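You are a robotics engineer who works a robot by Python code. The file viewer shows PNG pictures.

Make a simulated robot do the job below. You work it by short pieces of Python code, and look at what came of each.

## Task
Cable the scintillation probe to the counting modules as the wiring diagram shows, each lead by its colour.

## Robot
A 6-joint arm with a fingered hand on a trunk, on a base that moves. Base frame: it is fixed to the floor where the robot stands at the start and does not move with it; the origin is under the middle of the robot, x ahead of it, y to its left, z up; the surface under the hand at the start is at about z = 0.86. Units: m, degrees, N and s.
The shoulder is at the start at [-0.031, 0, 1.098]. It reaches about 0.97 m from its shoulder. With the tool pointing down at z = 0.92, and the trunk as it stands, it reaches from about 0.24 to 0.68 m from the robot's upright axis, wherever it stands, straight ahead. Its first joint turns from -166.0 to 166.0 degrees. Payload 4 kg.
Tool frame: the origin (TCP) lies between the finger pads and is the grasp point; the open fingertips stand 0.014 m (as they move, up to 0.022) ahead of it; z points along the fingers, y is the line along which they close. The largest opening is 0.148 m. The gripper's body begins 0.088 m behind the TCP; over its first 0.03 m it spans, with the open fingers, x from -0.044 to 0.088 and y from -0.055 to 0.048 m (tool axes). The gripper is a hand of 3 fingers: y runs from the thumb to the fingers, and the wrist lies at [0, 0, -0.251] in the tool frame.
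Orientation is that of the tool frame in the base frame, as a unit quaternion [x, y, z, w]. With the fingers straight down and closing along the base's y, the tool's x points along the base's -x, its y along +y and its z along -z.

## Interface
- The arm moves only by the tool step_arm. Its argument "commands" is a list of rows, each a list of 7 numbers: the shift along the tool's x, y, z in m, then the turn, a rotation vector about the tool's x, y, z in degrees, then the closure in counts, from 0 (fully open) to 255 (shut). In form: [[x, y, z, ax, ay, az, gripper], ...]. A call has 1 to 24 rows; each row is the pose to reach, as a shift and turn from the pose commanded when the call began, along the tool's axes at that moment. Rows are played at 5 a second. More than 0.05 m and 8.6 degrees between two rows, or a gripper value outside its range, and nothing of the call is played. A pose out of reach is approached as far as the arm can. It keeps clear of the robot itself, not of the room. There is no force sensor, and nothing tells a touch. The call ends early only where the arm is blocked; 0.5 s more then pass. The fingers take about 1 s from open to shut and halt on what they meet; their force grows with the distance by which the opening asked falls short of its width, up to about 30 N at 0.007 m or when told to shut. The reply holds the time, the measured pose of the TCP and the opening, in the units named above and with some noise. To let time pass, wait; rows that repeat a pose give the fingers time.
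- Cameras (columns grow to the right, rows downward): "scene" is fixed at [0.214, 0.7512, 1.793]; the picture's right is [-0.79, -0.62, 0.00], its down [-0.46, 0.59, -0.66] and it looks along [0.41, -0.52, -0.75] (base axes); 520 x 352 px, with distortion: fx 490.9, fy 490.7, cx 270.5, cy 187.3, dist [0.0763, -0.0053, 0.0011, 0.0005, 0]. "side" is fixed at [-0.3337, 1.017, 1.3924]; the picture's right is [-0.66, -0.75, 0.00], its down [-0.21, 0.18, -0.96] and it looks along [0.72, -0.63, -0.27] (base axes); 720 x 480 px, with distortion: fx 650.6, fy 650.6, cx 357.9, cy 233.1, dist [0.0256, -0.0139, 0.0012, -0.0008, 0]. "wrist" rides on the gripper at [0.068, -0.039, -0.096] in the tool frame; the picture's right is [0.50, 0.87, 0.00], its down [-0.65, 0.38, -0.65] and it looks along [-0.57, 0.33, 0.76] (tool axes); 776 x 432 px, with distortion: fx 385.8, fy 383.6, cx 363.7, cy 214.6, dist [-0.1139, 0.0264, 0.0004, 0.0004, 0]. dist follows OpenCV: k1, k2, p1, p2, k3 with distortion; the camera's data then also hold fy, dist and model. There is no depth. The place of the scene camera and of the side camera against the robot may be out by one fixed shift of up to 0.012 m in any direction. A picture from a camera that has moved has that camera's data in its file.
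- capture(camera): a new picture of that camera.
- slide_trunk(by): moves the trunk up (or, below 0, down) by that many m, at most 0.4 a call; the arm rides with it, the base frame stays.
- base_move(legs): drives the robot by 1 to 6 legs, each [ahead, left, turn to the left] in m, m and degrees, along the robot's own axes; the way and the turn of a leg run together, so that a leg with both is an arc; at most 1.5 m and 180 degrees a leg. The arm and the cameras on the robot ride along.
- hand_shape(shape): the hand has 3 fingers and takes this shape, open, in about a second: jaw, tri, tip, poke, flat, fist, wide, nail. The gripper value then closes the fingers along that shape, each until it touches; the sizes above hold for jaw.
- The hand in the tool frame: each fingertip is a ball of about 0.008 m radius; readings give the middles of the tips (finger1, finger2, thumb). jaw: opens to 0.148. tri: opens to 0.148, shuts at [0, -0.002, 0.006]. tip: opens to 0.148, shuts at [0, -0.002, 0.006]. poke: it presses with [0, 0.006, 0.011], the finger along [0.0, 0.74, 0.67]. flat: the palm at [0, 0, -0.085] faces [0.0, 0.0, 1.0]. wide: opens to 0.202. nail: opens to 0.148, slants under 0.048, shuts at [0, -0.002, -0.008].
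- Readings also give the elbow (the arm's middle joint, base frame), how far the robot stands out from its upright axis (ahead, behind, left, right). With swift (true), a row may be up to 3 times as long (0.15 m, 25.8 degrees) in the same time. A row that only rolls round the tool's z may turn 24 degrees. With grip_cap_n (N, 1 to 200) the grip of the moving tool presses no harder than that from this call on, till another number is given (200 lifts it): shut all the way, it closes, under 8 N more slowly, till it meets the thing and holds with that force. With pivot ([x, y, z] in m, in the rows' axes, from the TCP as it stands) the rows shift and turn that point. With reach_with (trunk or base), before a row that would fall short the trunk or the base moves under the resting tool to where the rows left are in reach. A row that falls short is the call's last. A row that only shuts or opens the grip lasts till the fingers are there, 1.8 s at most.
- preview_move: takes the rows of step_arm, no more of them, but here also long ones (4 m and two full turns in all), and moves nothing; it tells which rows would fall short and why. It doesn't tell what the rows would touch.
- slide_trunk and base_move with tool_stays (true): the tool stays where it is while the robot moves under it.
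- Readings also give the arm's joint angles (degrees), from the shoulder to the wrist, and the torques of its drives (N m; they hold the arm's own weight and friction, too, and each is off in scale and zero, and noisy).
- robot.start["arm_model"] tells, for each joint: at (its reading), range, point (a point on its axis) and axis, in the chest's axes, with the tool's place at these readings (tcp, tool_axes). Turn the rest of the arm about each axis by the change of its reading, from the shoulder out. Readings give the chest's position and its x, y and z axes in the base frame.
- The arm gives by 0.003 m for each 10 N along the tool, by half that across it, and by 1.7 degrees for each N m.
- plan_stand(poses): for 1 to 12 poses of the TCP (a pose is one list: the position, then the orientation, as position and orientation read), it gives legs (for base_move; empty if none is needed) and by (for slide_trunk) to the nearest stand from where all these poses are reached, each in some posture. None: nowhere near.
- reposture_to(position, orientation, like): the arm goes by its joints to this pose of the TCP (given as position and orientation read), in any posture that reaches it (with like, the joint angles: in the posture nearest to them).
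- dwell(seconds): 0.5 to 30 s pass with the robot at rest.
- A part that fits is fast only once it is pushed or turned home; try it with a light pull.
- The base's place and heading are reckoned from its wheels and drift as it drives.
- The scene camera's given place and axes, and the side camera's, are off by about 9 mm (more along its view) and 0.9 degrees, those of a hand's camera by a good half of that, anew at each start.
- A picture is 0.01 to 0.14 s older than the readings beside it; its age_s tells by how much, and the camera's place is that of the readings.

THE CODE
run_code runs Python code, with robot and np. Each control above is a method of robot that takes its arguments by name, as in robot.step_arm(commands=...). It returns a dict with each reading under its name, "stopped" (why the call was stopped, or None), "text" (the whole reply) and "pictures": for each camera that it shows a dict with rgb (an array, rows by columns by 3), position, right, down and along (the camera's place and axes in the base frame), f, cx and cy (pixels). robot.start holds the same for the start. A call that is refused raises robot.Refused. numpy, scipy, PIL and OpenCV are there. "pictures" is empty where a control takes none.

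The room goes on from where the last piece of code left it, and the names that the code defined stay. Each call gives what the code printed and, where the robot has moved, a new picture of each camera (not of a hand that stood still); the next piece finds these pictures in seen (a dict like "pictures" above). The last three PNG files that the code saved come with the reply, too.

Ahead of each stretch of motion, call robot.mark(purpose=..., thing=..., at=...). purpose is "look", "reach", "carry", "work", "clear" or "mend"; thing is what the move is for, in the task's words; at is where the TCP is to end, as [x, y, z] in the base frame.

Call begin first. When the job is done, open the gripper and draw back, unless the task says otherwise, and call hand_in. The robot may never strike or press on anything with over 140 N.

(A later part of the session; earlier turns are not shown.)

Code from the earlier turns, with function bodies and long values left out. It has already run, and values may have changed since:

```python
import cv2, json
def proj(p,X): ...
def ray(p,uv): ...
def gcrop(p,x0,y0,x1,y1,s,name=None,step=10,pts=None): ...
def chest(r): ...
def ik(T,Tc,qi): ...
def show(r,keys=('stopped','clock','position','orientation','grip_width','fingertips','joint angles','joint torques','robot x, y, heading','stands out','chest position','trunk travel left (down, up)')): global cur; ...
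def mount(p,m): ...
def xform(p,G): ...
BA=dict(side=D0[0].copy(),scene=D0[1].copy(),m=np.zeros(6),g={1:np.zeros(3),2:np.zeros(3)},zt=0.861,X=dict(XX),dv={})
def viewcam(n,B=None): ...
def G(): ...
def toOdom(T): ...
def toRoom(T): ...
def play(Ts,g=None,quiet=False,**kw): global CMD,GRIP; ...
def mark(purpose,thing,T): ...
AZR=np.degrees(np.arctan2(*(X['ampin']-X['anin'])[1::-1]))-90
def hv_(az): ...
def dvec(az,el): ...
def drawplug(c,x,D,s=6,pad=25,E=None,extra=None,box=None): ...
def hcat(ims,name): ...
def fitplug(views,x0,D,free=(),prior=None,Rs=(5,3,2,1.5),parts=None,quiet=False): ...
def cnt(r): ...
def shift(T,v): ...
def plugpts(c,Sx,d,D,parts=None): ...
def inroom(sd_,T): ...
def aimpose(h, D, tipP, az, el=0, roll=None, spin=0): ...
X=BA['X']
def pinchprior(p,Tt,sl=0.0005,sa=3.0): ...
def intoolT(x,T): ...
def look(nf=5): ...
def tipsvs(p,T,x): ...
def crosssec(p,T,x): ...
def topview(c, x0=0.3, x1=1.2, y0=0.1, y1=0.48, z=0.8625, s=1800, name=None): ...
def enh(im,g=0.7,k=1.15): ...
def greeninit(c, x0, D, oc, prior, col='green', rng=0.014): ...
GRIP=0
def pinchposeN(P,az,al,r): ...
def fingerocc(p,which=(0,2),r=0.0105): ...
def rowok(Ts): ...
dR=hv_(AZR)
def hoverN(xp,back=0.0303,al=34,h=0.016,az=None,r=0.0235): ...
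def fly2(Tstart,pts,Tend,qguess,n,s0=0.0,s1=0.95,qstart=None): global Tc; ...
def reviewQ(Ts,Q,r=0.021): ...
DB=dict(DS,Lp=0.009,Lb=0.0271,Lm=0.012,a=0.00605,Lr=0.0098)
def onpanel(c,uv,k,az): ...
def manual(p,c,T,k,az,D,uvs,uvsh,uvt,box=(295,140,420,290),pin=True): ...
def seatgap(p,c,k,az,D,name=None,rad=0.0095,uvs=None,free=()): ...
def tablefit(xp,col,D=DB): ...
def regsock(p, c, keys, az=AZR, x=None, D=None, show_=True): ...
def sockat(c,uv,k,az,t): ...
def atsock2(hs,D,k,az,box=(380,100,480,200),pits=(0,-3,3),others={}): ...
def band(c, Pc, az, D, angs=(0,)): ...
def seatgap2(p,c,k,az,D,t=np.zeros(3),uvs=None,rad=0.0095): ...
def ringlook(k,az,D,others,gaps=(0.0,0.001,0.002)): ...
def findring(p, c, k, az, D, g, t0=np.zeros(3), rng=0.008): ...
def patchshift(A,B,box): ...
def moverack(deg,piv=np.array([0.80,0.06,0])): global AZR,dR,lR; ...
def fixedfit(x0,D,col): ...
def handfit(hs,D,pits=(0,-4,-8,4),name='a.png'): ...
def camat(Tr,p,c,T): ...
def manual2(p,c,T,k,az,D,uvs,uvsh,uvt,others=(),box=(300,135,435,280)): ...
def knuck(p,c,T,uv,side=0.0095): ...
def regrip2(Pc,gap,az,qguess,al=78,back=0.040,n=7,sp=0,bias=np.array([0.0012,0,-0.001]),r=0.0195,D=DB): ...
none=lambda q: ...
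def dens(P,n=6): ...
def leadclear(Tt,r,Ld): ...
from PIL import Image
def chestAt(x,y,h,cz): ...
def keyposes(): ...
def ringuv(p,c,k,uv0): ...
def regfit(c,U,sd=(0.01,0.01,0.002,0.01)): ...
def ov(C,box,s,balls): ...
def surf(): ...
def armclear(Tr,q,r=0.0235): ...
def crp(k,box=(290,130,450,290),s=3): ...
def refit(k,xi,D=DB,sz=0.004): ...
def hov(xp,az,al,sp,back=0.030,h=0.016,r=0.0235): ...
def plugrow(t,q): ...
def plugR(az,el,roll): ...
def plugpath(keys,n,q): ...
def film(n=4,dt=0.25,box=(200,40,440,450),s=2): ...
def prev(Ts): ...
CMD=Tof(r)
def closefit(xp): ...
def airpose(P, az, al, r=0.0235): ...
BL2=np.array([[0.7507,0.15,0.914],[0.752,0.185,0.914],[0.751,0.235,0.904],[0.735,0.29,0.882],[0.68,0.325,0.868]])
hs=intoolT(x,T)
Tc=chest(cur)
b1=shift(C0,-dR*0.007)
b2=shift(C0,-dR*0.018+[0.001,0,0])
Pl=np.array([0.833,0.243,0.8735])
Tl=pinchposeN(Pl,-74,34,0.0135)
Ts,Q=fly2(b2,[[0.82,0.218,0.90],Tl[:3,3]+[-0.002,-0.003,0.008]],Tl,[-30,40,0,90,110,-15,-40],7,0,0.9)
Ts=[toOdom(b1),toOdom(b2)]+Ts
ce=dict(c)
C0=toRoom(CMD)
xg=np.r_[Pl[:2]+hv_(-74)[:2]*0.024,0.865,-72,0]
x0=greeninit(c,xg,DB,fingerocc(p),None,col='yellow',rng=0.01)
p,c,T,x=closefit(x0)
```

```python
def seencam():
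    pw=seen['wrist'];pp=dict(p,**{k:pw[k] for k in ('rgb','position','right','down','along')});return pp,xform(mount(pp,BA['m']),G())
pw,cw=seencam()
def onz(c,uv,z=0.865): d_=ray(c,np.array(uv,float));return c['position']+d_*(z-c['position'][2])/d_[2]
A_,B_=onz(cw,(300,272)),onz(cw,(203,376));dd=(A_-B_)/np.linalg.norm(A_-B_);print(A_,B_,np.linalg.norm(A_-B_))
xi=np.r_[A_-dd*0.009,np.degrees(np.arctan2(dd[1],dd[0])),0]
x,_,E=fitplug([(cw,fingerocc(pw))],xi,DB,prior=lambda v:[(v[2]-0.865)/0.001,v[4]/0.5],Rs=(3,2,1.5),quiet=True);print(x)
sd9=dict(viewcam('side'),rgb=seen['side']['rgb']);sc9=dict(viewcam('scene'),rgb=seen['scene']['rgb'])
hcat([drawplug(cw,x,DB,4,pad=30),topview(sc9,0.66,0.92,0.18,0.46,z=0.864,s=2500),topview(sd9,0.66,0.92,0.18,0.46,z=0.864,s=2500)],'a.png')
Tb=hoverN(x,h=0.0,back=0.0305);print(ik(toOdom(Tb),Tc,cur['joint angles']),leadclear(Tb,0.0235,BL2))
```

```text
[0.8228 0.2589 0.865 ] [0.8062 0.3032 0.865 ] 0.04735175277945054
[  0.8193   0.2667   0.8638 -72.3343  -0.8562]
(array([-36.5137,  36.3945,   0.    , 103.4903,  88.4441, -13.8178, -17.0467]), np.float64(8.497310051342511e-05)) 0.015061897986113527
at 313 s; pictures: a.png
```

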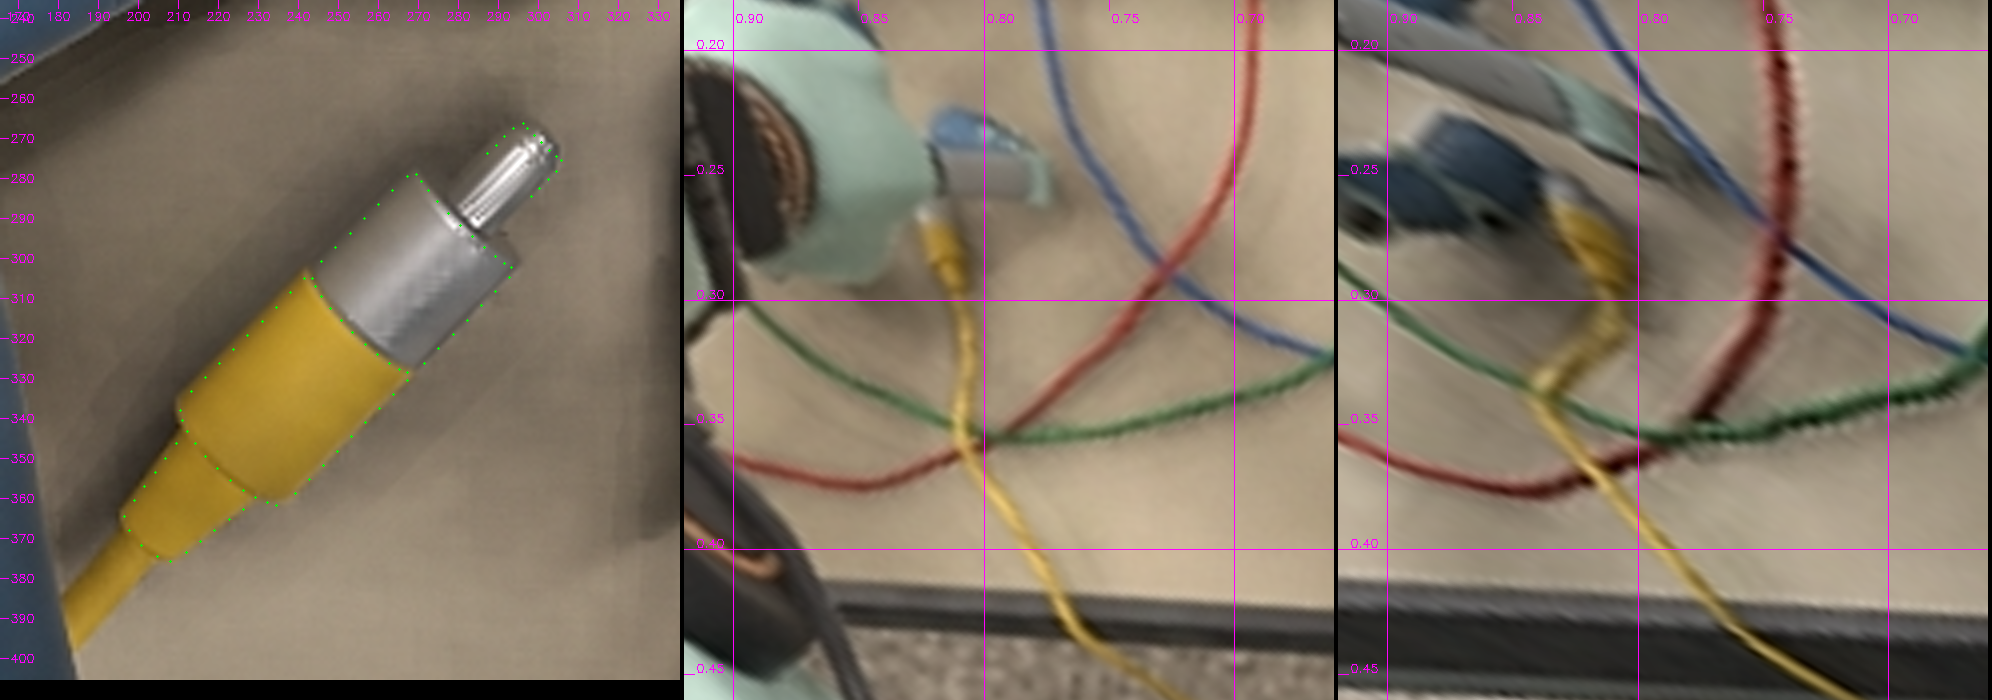

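```python
x[:3]+= (cw['position']-x[:3])*((0.8648-x[2])/(cw['position'][2]-x[2]))
tp=np.array(p['tips'])@T[:3,:3].T+T[:3,3];mid=tp[[1,2]].mean(0);v=x[:3]-dvec(x[3],0)*0.0305-mid;v[2]=0;print(v,mid)
C0=toRoom(CMD);Tb=shift(C0,v+[0,0,-0.002]);mark('mend','yellow lead, first plug',Tb)
r=play([toOdom(t) for t in (shift(C0,v*0.3+[0,0,0.003]),shift(C0,v*0.75+[0,0,0.004]),shift(C0,v+[0,0,0.002]),Tb)])
p,c,T=look(2);x0=x.copy();oc=fingerocc(p);best=[];l=np.cross([0,0,1.],dvec(x0[3],0))
for dx in (-0.002,0,0.002):
    x_,_,E=fitplug([(c,oc)],np.r_[x0[:3]+l*dx,x0[3],0],DB,prior=lambda v:[(v[2]-0.865)/0.001,v[4]/0.5],Rs=(4,2.5,1.5),quiet=True)
    best.append((int(sum(((np.abs(((proj(c,P)-e)*n).sum(1))<0.7)&ok).sum() for (t,P),(e,n,ok) in zip(plugpts(c,x_[:3],dvec(x_[3],x_[4]),DB),E[0]))),*x_))
best.sort(reverse=True);print(np.array(best));x=np.array(best[0][1:]);tipsvs(p,T,x);crosssec(p,T,x);hcat([drawplug(c,x,DB,5,pad=40)],'a.png');print('T-CMD',(T[:3,3]-toRoom(CMD)[:3,3])*1000)
```

```text
[-0.0187  0.0507  0.    ] [0.8294 0.2451 0.8711]
stopped None
clock 314.7
grip_width 0.0302
fingertips [[0.0199, 0.0123, -0.0088], [-0.0202, 0.0124, -0.0076], [-0.0002, -0.0221, -0.0087]]
joint angles [-37.0, 36.6, 0.0, 102.9, 90.5, -15.2, -17.6]
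joint torques [-2.83, -21.44, 0.97, -4.32, -0.03, -0.12, -0.06]
chest position [0.4833, 0.8441, 1.1043]
TCP room [0.8161 0.2808 0.8693] err mm(room axes) [-1.9623 -0.2097 -1.3423] deg [-0.0832  0.0943 -0.2201]
[[ 32.       0.8178   0.2677   0.8647 -71.7136   0.3331]
 [ 31.       0.8217   0.2688   0.8647 -69.9073   0.0224]
 [ 27.       0.8211   0.2677   0.8654 -71.589    0.279 ]]
pinch along -26.7 lat 3.1 height over contact 0.1 (each [-0.4  0.5]) spread 39.9
f1 along 1.7 left 2.3 up 23.9 radial 24.0 ang 85
f2 along -27.1 left -16.9 up 3.6 radial 17.2 ang 168
th along -26.2 left 23.0 up 4.4 radial 23.4 ang 11
T-CMD [-0.9928 -0.1053 -2.486 ]
at 315 s; pictures: scene, wrist, side, a.png
```

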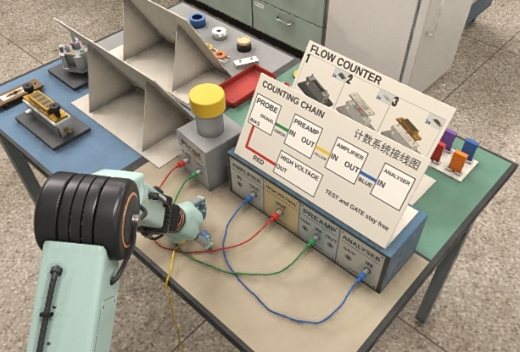

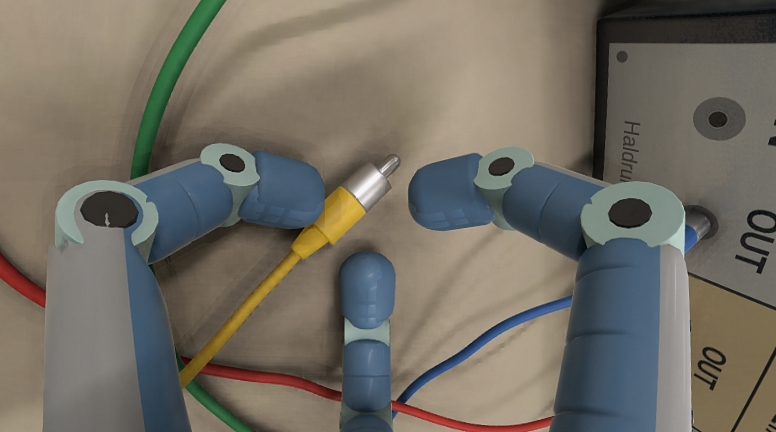

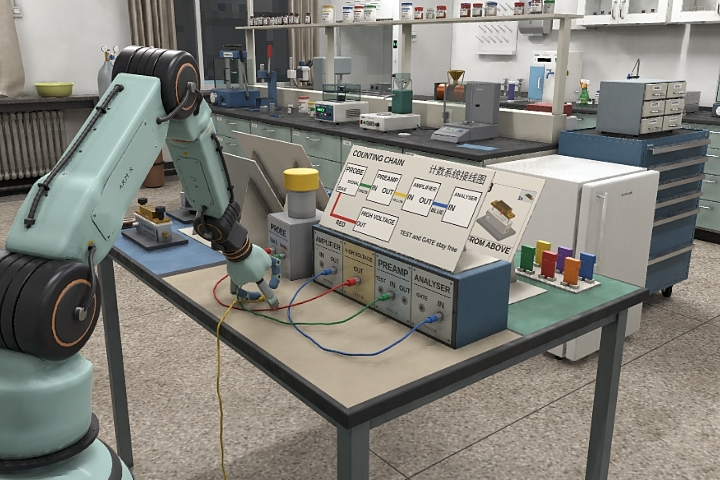

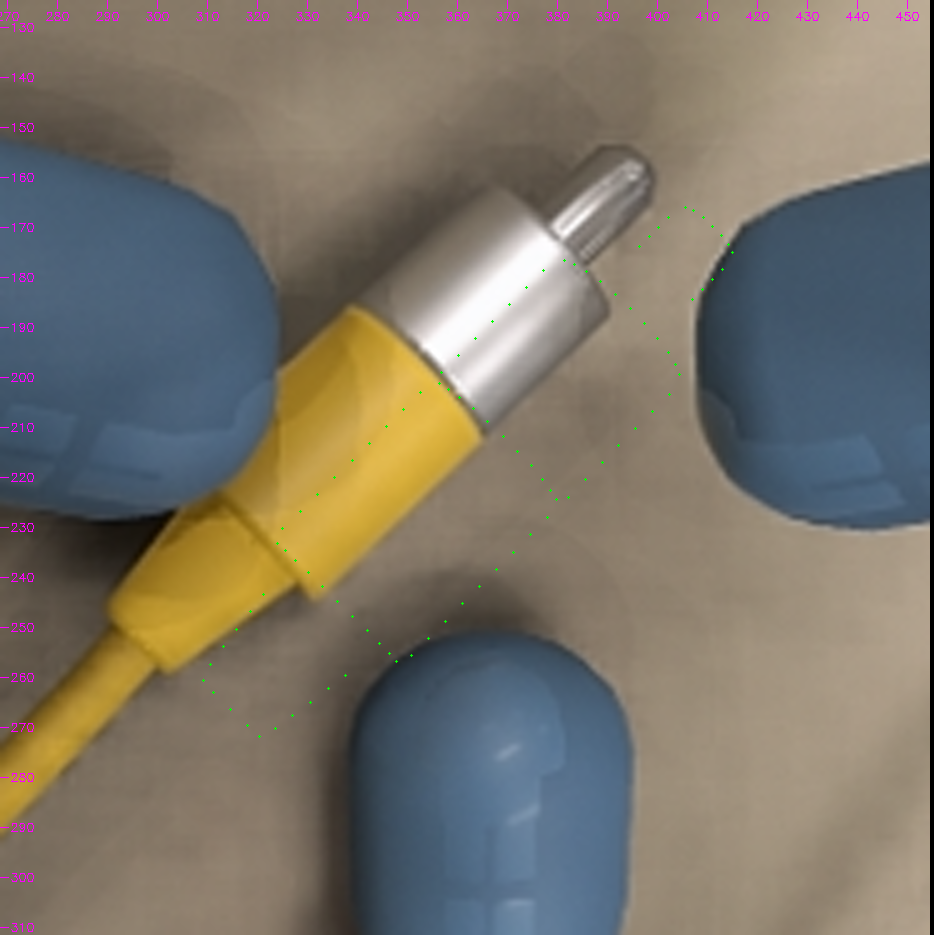

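```python
def quickfit(c,p,x0,rng=0.006):
    oc=fingerocc(p);l=np.cross([0,0,1.],dvec(x0[3],0));im=c['rgb'].astype(float);m=((im[...,0]>1.9*im[...,2])&(im[...,1]>1.6*im[...,2])).astype(np.float32);m=cv2.GaussianBlur(m,(0,0),1.0)
    d=dvec(x0[3],0);v=x0[:3]-c['position'];v-=d*(v@d);v/=np.linalg.norm(v);w=np.cross(d,v)
    ins=np.array([-s*d+t*w for s in np.linspace(0.014,0.026,5) for t in np.linspace(-0.85,0.85,5)*0.006]+[-s*d for s in (0.031,0.035)]);outs=np.array([-s*d+t*w for s in np.linspace(0.014,0.036,6) for t in (-0.0075,0.0075)]+[-s*d+t*w for s in (0.007,0.010) for t in (-0.003,0,0.003)])
    g=np.arange(-rng,rng+1e-6,0.001);O=np.array([x0[:3]+a*d+b*l for a in g for b in g]);PP=(O[:,None]+np.vstack([ins,outs])[None]).reshape(-1,3);uv=np.round(proj(c,PP)).astype(int);s=m[uv[:,1].clip(0,431),uv[:,0].clip(0,775)].reshape(len(O),-1)
    sc=s[:,:len(ins)].sum(1)-s[:,len(ins):].sum(1);xi=np.r_[O[sc.argmax()],x0[3],0]
    return fitplug([(c,oc)],xi,DB,prior=lambda v:[(v[2]-0.8648)/0.0006,v[4]/0.5],Rs=(4,2.5,1.5),quiet=True)[0]
A_,B_=onz(c,(395,158)),onz(c,(296,252.5));dd=(A_-B_)/np.linalg.norm(A_-B_);x1=quickfit(c,p,np.r_[A_-dd*0.009,np.degrees(np.arctan2(dd[1],dd[0])),0],0.002);print(x1)
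p,c,T=look(1);x=quickfit(c,p,x1,0.008);print(x,(x-x1)[:3]*1e3);tipsvs(p,T,x);hcat([drawplug(c,x,DB,4,pad=40)],'b.png')
tp=np.array(p['tips'])@T[:3,:3].T+T[:3,3];mid=tp[[1,2]].mean(0);v=x[:3]-dvec(x[3],0)*0.0305-mid;v[2]=0;print(v*1e3)
if np.linalg.norm(v)<0.012 and abs(x[3]+74)<10:
    C0=toRoom(CMD);Tb=shift(C0,v);mark('mend','yellow lead, first plug',Tb)
    r=play([toOdom(t) for t in (shift(Tb,[0,0,0.0008]),shift(Tb,[0,0,-0.0015]),shift(Tb,[0,0,-0.003]),shift(Tb,[0,0,-0.0045]),shift(Tb,[0,0,-0.0045]))],[GRIP,GRIP,cnt(0.017),cnt(0.0115),cnt(0.0105)],grip_cap_n=5)
    p,c,T=look(2);p,c,T=look(4);print('T-CMD',(T[:3,3]-toRoom(CMD)[:3,3])*1000);tp=np.array(p['tips']);print(np.hypot(tp[:,0],tp[:,1]),(tp@T[:3,:3].T+T[:3,3])[:,2])
    Image.fromarray(np.hstack([crp(k) for k in ('w164','w190','w238',c['name'])])).save('a.png')
```

```text
[  0.8244   0.2708   0.8634 -74.2255  -1.406 ]
[  0.8242   0.2712   0.8644 -74.4248  -1.571 ] [-0.2605  0.4298  0.9975]
pinch along -25.8 lat -5.1 height over contact 1.1 (each [0.7 1.6]) spread 39.9
[3.6628 5.9418 0.    ]
stopped None
clock 317.3
grip_width 0.0158
fingertips [[0.0102, 0.0061, -0.0113], [-0.0123, 0.0085, -0.0097], [-0.0003, -0.0148, -0.0087]]
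joint angles [-37.8, 36.7, 0.0, 103.6, 88.8, -15.3, -14.9]
joint torques [-1.12, -18.46, 0.96, -2.38, 0.01, -0.64, -0.24]
chest position [0.4834, 0.8444, 1.1043]
TCP room [0.8198 0.2884 0.8665] err mm(room axes) [-1.9771  1.4815  0.3577] deg [0.2222 0.0084 0.067 ]
T-CMD [-0.3017  3.4621 -0.1848]
[0.0119 0.015  0.0148] [0.882  0.8704 0.8689]
at 318 s; pictures: scene, wrist, side, b.png, a.png
```

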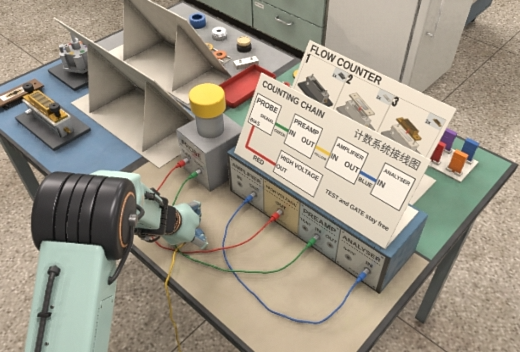

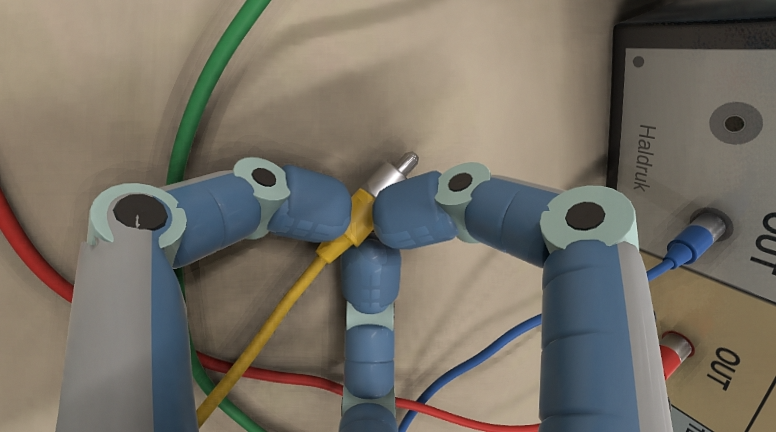

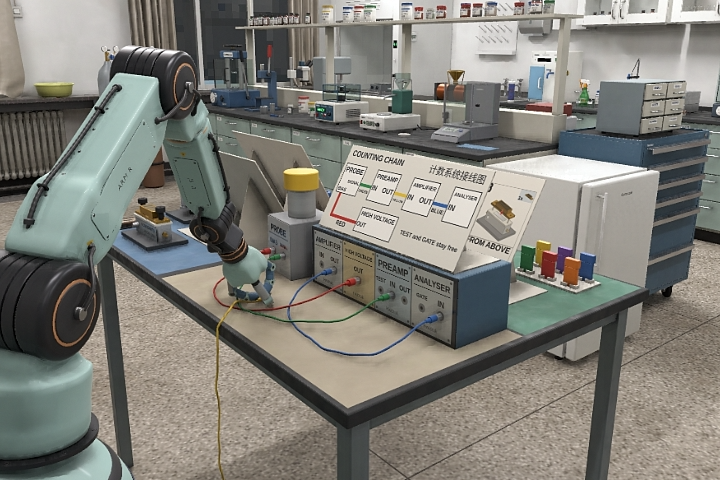

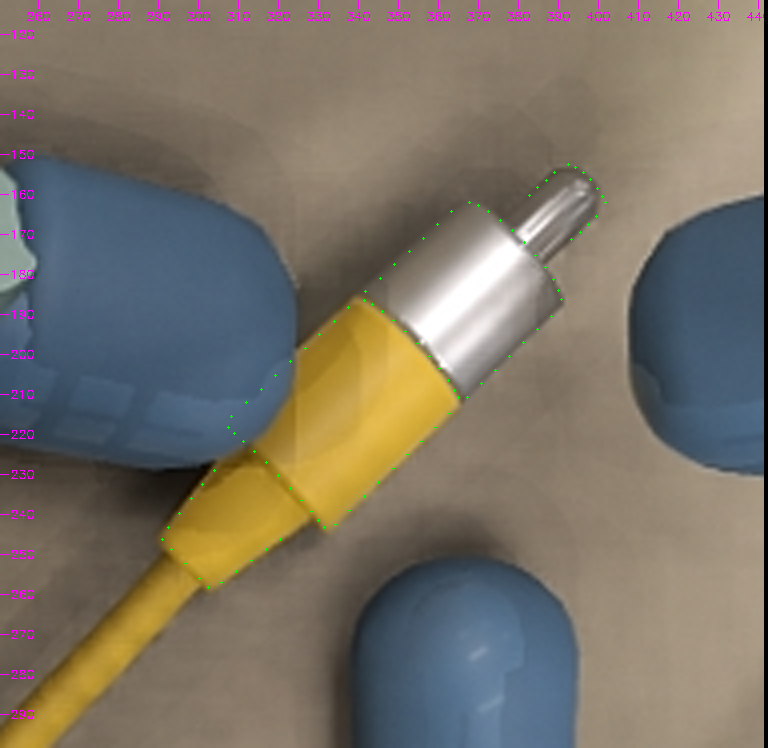

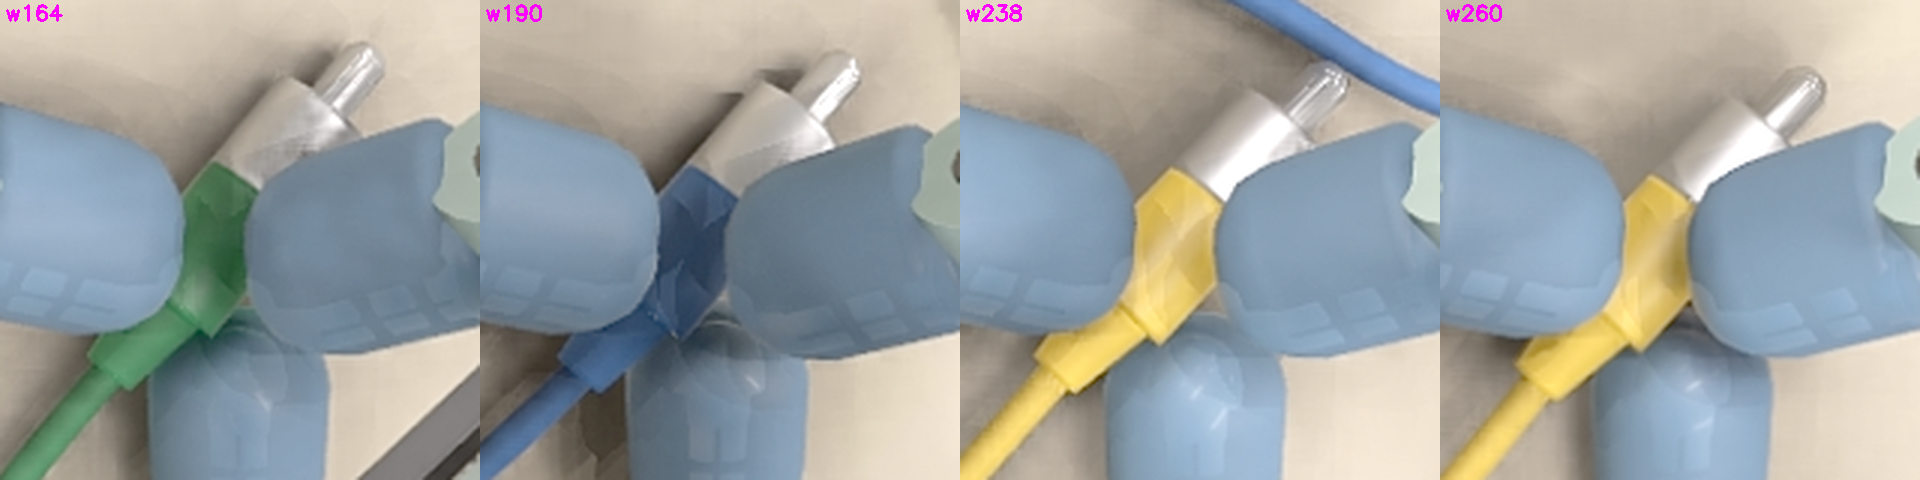

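```python
C0=toRoom(CMD);Ta=aimpose(hs,DB,X['ampin']-dR*0.022+[0,0,-0.003],AZR,el=4.5)
pre_=[toOdom(shift(C0,v)) for v in ([0,-0.004,0.003],[0.001,-0.018,0.004],[0.001,-0.034,0.007])]
S_=toRoom(pre_[-1]);Ts,Q=fly2(S_,[S_[:3,3]+[-0.003,-0.016,0.013],Ta[:3,3]-dR*0.018+[0.003,0,-0.006]],Ta,[-35,44,0,82,108,-30,-25],8,0,0.9)
Ts=pre_+Ts;reviewQ(Ts[3:],Q,0.014);rowok(Ts);print([round(leadclear(toRoom(t),0.014,BL2)*1e3) for t in Ts])
mark('carry','yellow lead, first plug',Ta);r=play(Ts)
p,c,T,x,hs=handfit(hs,DB,pits=(0,-4,4))
```

```text
[0.822 0.249 0.876] [-36.  39.  96. 105. -16. -32.] az -76 al 35  {'table': (10.5, 63.6)}
[0.821 0.241 0.883] [-37.  39.  95. 104. -19. -29.] az -80 al 36  {'table': (17.0, 68.5)}
[0.818 0.232 0.89 ] [-37.  40.  93. 104. -22. -25.] az -84 al 37  {'table': (22.6, 72.6)}
[0.813 0.224 0.896] [-38.  40.  92. 103. -26. -21.] az -88 al 39  {}
[0.808 0.216 0.901] [-38.  41.  91. 102. -29. -18.] az -92 al 40  {}
[0.805 0.206 0.905] [-38.  42.  89. 101. -32. -14.] az -95 al 42  {}
[0.802 0.196 0.909] [-38.  43.  87. 101. -34. -11.] az -98 al 44  {}
[0.801 0.191 0.91 ] [-38.  43.  86. 101. -34. -11.] az -98 al 44  {}
max turn 4.3 max step 0.016 rows 11
[26, 20, 15, 16, 17, 18, 16, 13, 11, 10, 9]
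stopped None
clock 320.3
grip_width 0.0125
fingertips [[0.0097, 0.0059, -0.0099], [-0.0108, 0.0078, -0.0072], [0.0002, -0.0143, -0.0073]]
joint angles [-37.9, 42.9, 0.0, 86.5, 99.8, -34.1, -10.8]
joint torques [-3.0, -25.76, 0.96, -5.37, -0.39, -0.19, 0.0]
chest position [0.4833, 0.844, 1.1043]
TCP room [0.7992 0.1904 0.9095] err mm(room axes) [-2.2666 -0.8511 -0.7538] deg [-0.1765  0.0516 -0.3193]
[52, 52, 52, 50, 40, 39, 36, 36, 35] [  0.7989   0.1756   0.9115 -90.2847  13.8416]
f1 along -11.7 left 0.0 up 16.4 radial 16.4 ang 90
f2 along -26.2 left -10.4 up 5.8 radial 11.9 ang 151
th along -24.3 left 14.2 up 4.4 radial 14.9 ang 17
(array([0.0121, 0.005 , 0.01  ]), array([0.805 , 0.3148, 0.5029])) 30.191174452749316
at 321 s; pictures: scene, wrist, side, a.png
```

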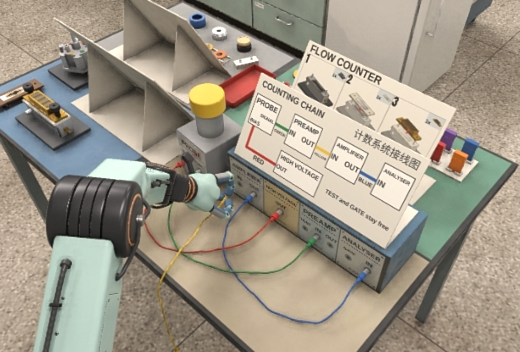

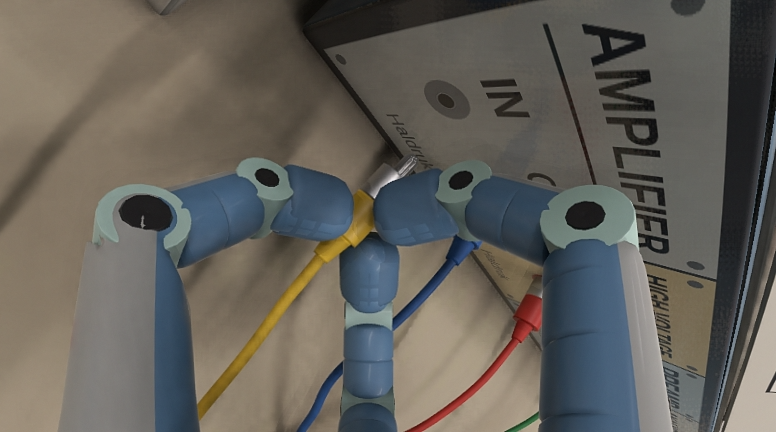

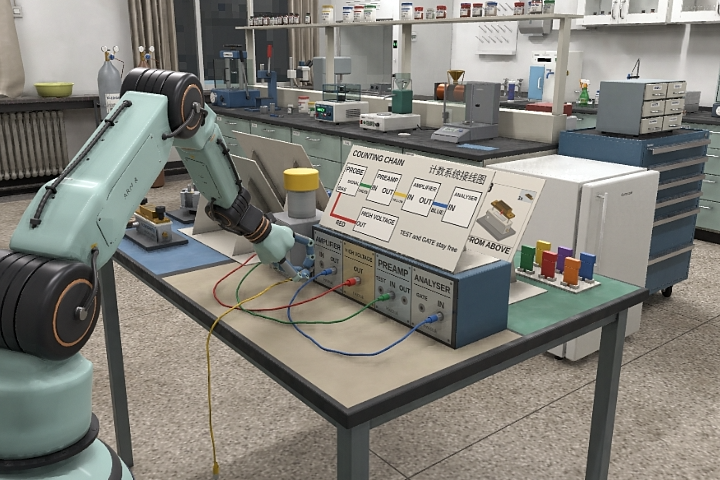

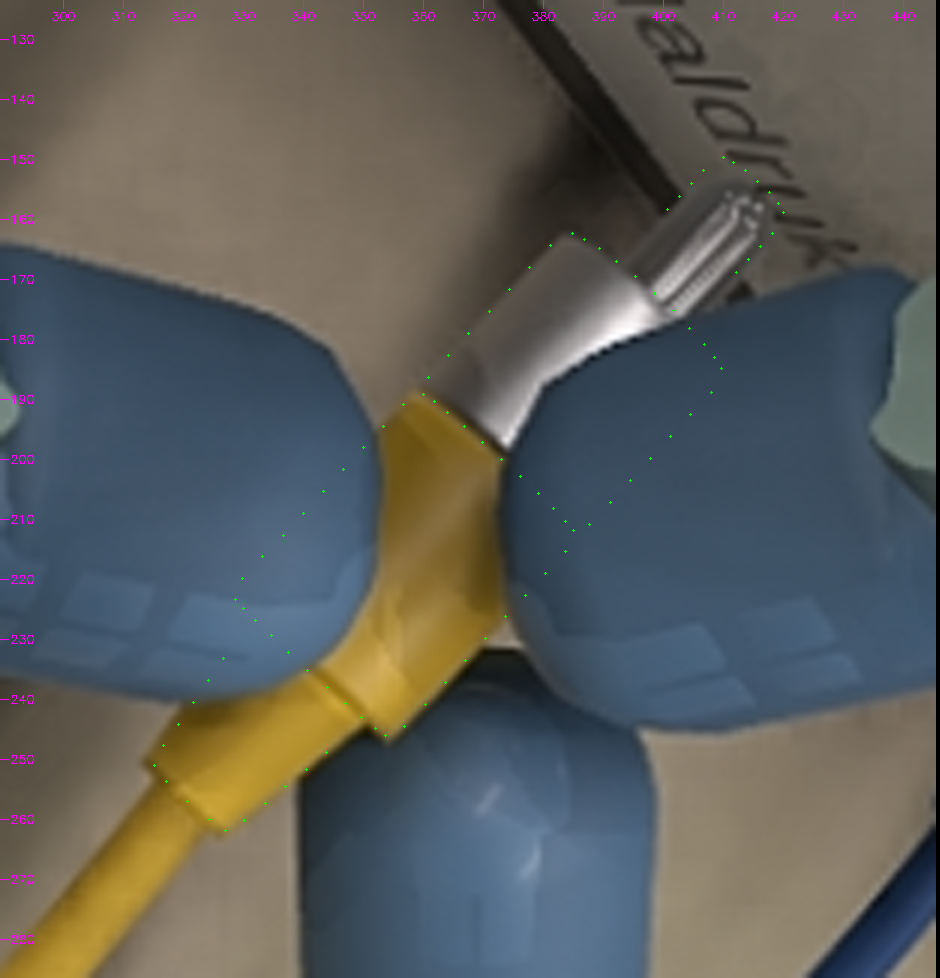

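```python
def tiltscan(pp,cc,TT,h,tilts=(-8,-4,0,4,8,12),ring=None):
    oc=fingerocc(pp,r=0.0095);pr=pinchprior(pp,TT,sl=0.0006,sa=40)[0];x0=inroom(h,TT);d0=dvec(x0[3],x0[4]);Pv=x0[:3]-d0*0.026;v=cc['position']-Pv;v-=d0*(v@d0);v/=np.linalg.norm(v);out=[]
    for t in tilts:
        d=d0*np.cos(np.radians(t))+v*np.sin(np.radians(t));xi=np.r_[Pv+d*0.026,np.degrees(np.arctan2(d[1],d[0])),np.degrees(np.arcsin(d[2]))]
        x_,_,E=fitplug([(cc,oc)],xi,DB,prior=lambda z:list(pr(z))+[(np.degrees(np.arcsin(dvec(z[3],z[4])@v))-t)/0.05],Rs=(3,2,1.5,1.2),quiet=True)
        res=[np.abs(((proj(cc,P)-e)*n).sum(1))[ok] for (t_,P),(e,n,ok) in zip(plugpts(cc,x_[:3],dvec(x_[3],x_[4]),DB),E[0])];a=np.concatenate(res)
        S_=x_[:3]+dvec(x_[3],x_[4])*0.0076;h_=intoolT(x_,TT)
        print(' tilt',t,'inl',int((a<0.5).sum()),'of',len(a),'score %.1f'%np.exp(-a**2/0.3).sum(),'rho %.1f'%(np.linalg.norm(S_-cc['position'])*1e3),'px',np.round(proj(cc,S_)[0],1),'arel %.1f'%(90-np.degrees(np.arccos(h_[1][2]))));out.append(x_)
    return out
href=(np.array([0.0112,0.0058,0.0105]),np.array([0.72,0.37,0.587]));href=(href[0],href[1]/np.linalg.norm(href[1]))
print('now');o_now=tiltscan(p,c,T,href)
print('w244');o244=tiltscan(*refit('w244',None),href)
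print('w198');o198=tiltscan(*refit('w198',None),href)
```

```text
now
 tilt -8 inl 43 of 55 score 39.6 rho 134.8 px [406.5 163.3] arel 43.0
 tilt -4 inl 48 of 57 score 42.6 rho 134.3 px [407.9 161.7] arel 39.8
 tilt 0 inl 53 of 58 score 44.7 rho 133.6 px [409.6 160.2] arel 36.5
 tilt 4 inl 52 of 59 score 42.9 rho 132.7 px [410.3 159.1] arel 33.2
 tilt 8 inl 52 of 60 score 49.3 rho 130.4 px [412.1 158.1] arel 29.6
 tilt 12 inl 53 of 59 score 47.0 rho 127.9 px [413.6 156.7] arel 26.2
w244
 tilt -8 inl 34 of 42 score 29.2 rho 137.2 px [409.1 162.8] arel 43.0
 tilt -4 inl 37 of 44 score 31.0 rho 136.2 px [410.5 161. ] arel 39.8
 tilt 0 inl 38 of 44 score 32.7 rho 134.4 px [411.6 158.9] arel 36.7
 tilt 4 inl 41 of 46 score 37.3 rho 131.9 px [413.4 156.6] arel 33.4
 tilt 8 inl 42 of 47 score 34.0 rho 130.4 px [414.7 156. ] arel 29.8
 tilt 12 inl 35 of 46 score 31.2 rho 128.3 px [415.3 155. ] arel 26.4
w198
 tilt -8 inl 34 of 39 score 27.6 rho 136.3 px [410.7 163.3] arel 41.7
 tilt -4 inl 34 of 39 score 29.5 rho 134.9 px [412.6 161.2] arel 38.6
 tilt 0 inl 31 of 40 score 26.7 rho 133.8 px [413.7 160.1] arel 35.3
 tilt 4 inl 39 of 45 score 34.6 rho 131.7 px [414.1 157.1] arel 32.4
 tilt 8 inl 35 of 42 score 31.5 rho 130.6 px [414.6 156.8] arel 28.9
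 tilt 12 inl 35 of 40 score 29.1 rho 127.5 px [416.1 155. ] arel 25.5
at 321 s; pictures: none, as the robot has not moved
```

```python
def rectify(cc,A,B,s=12,W=0.010,name=None):
    # undistorted view, looking at the middle of the plug, with its axis along the rows; units: angle*0.12 m
    ra,rb=ray(cc,np.array(A,float)),ray(cc,np.array(B,float));z=(ra+rb)/np.linalg.norm(ra+rb);ex=ra-rb;ex-=z*(ex@z);ex/=np.linalg.norm(ex);ey=np.cross(z,ex)
    xs=np.arange(-0.028,0.028,0.00033/s);ys=np.arange(-W,W,0.00033/s);Xg,Yg=np.meshgrid(xs,ys);P=cc['position']+z*0.12+Xg.reshape(-1,1)*ex+Yg.reshape(-1,1)*ey
    uv=proj(cc,P).astype(np.float32).reshape(*Xg.shape,2);return cv2.remap(enh(cc['rgb'],0.6,1.2),uv[...,0],uv[...,1],cv2.INTER_CUBIC),(z,ex,ey)
p,c,T=look(16)
ims=[rectify(c,(415.5,154.5),(320,256),s=10)[0],rectify(refit('w244',None)[1],(413.5,146.5),(324,256),s=10)[0],rectify(refit('w198',None)[1],(414,148),(320,253),s=10)[0]]
for im in ims:
    for u in range(0,im.shape[1],100): cv2.line(im,(u,0),(u,im.shape[0]),(255,0,255),1)
Image.fromarray(np.vstack(ims)).save('a.png')
```

```text
at 322 s; pictures: a.png
```

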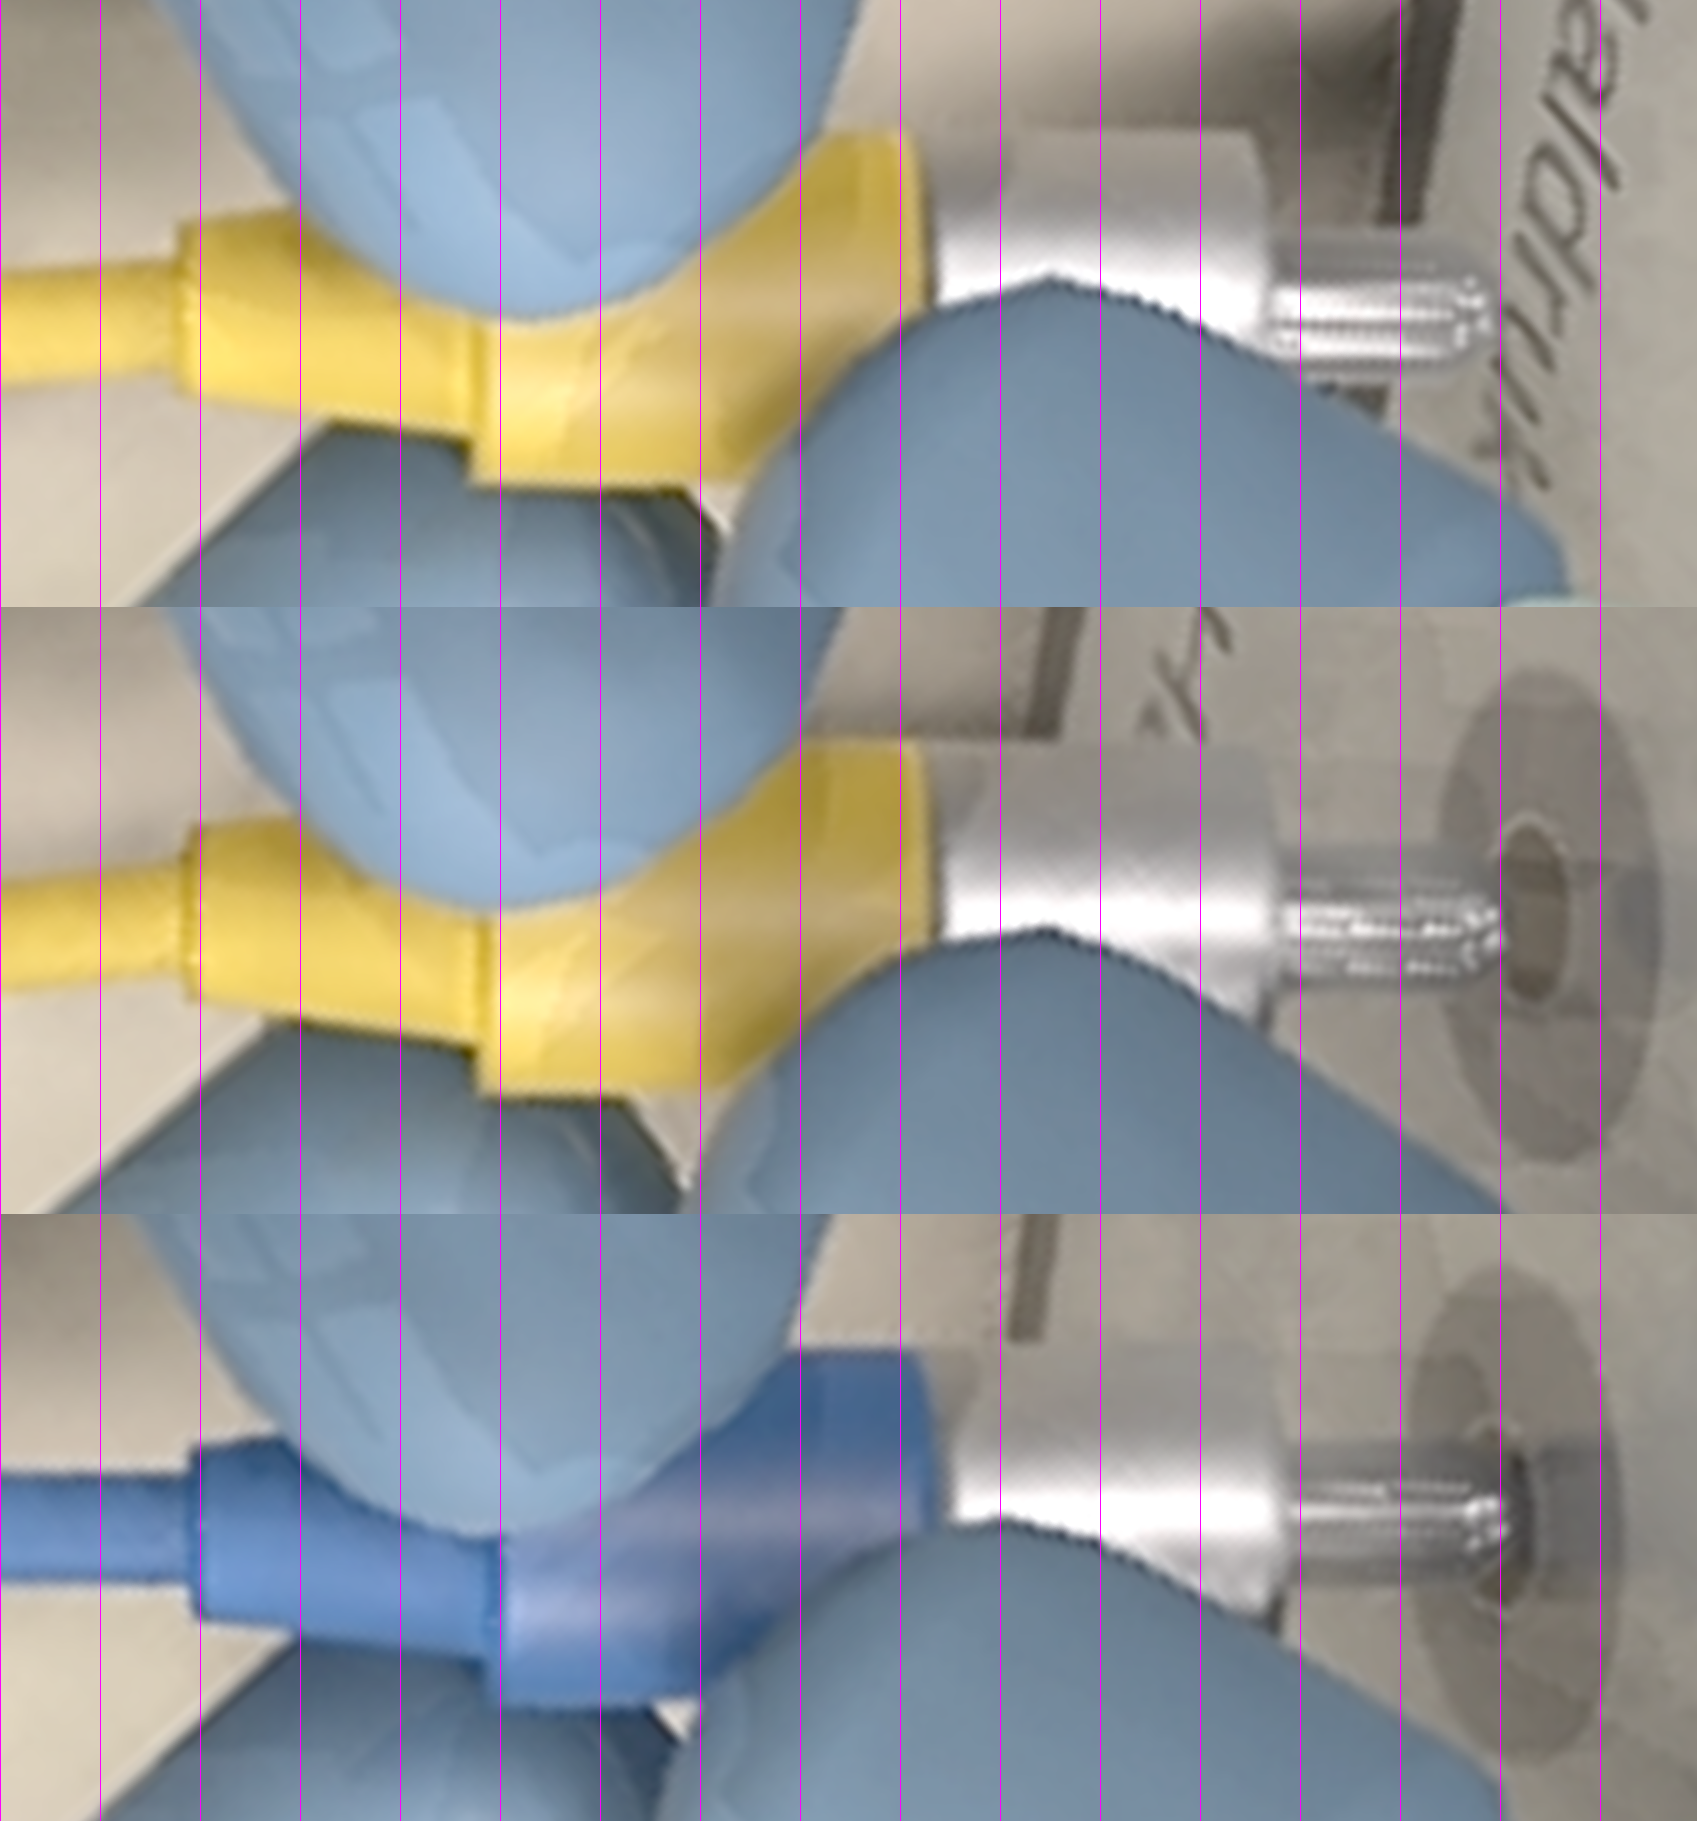

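```python
ims=[]
for k,A,B in (('w246',(408.5,151),(321,260)),('w200',(405,160),(318,262)),('w142',(403,158),(308,258))):
    im=rectify(refit(k,None)[1],A,B,s=10)[0]
    for u in range(0,im.shape[1],100): cv2.line(im,(u,0),(u,im.shape[0]),(255,0,255),1)
    ims.append(im)
Image.fromarray(np.vstack(ims)).save('a.png')
for k in ('w244','w198'):
    pp,cc,TT=refit(k,None);print(k,cc['position'],ray(cc,np.array([368.,201])),ray(cc,np.array([412.,150])))
```

```text
w244 [0.876  0.201  1.0099] [-0.5822 -0.2522 -0.773 ] [-0.5609 -0.4144 -0.7168]
w198 [0.8237 0.2007 1.0096] [-0.58   -0.2404 -0.7783] [-0.5578 -0.4036 -0.7253]
at 322 s; pictures: a.png
```

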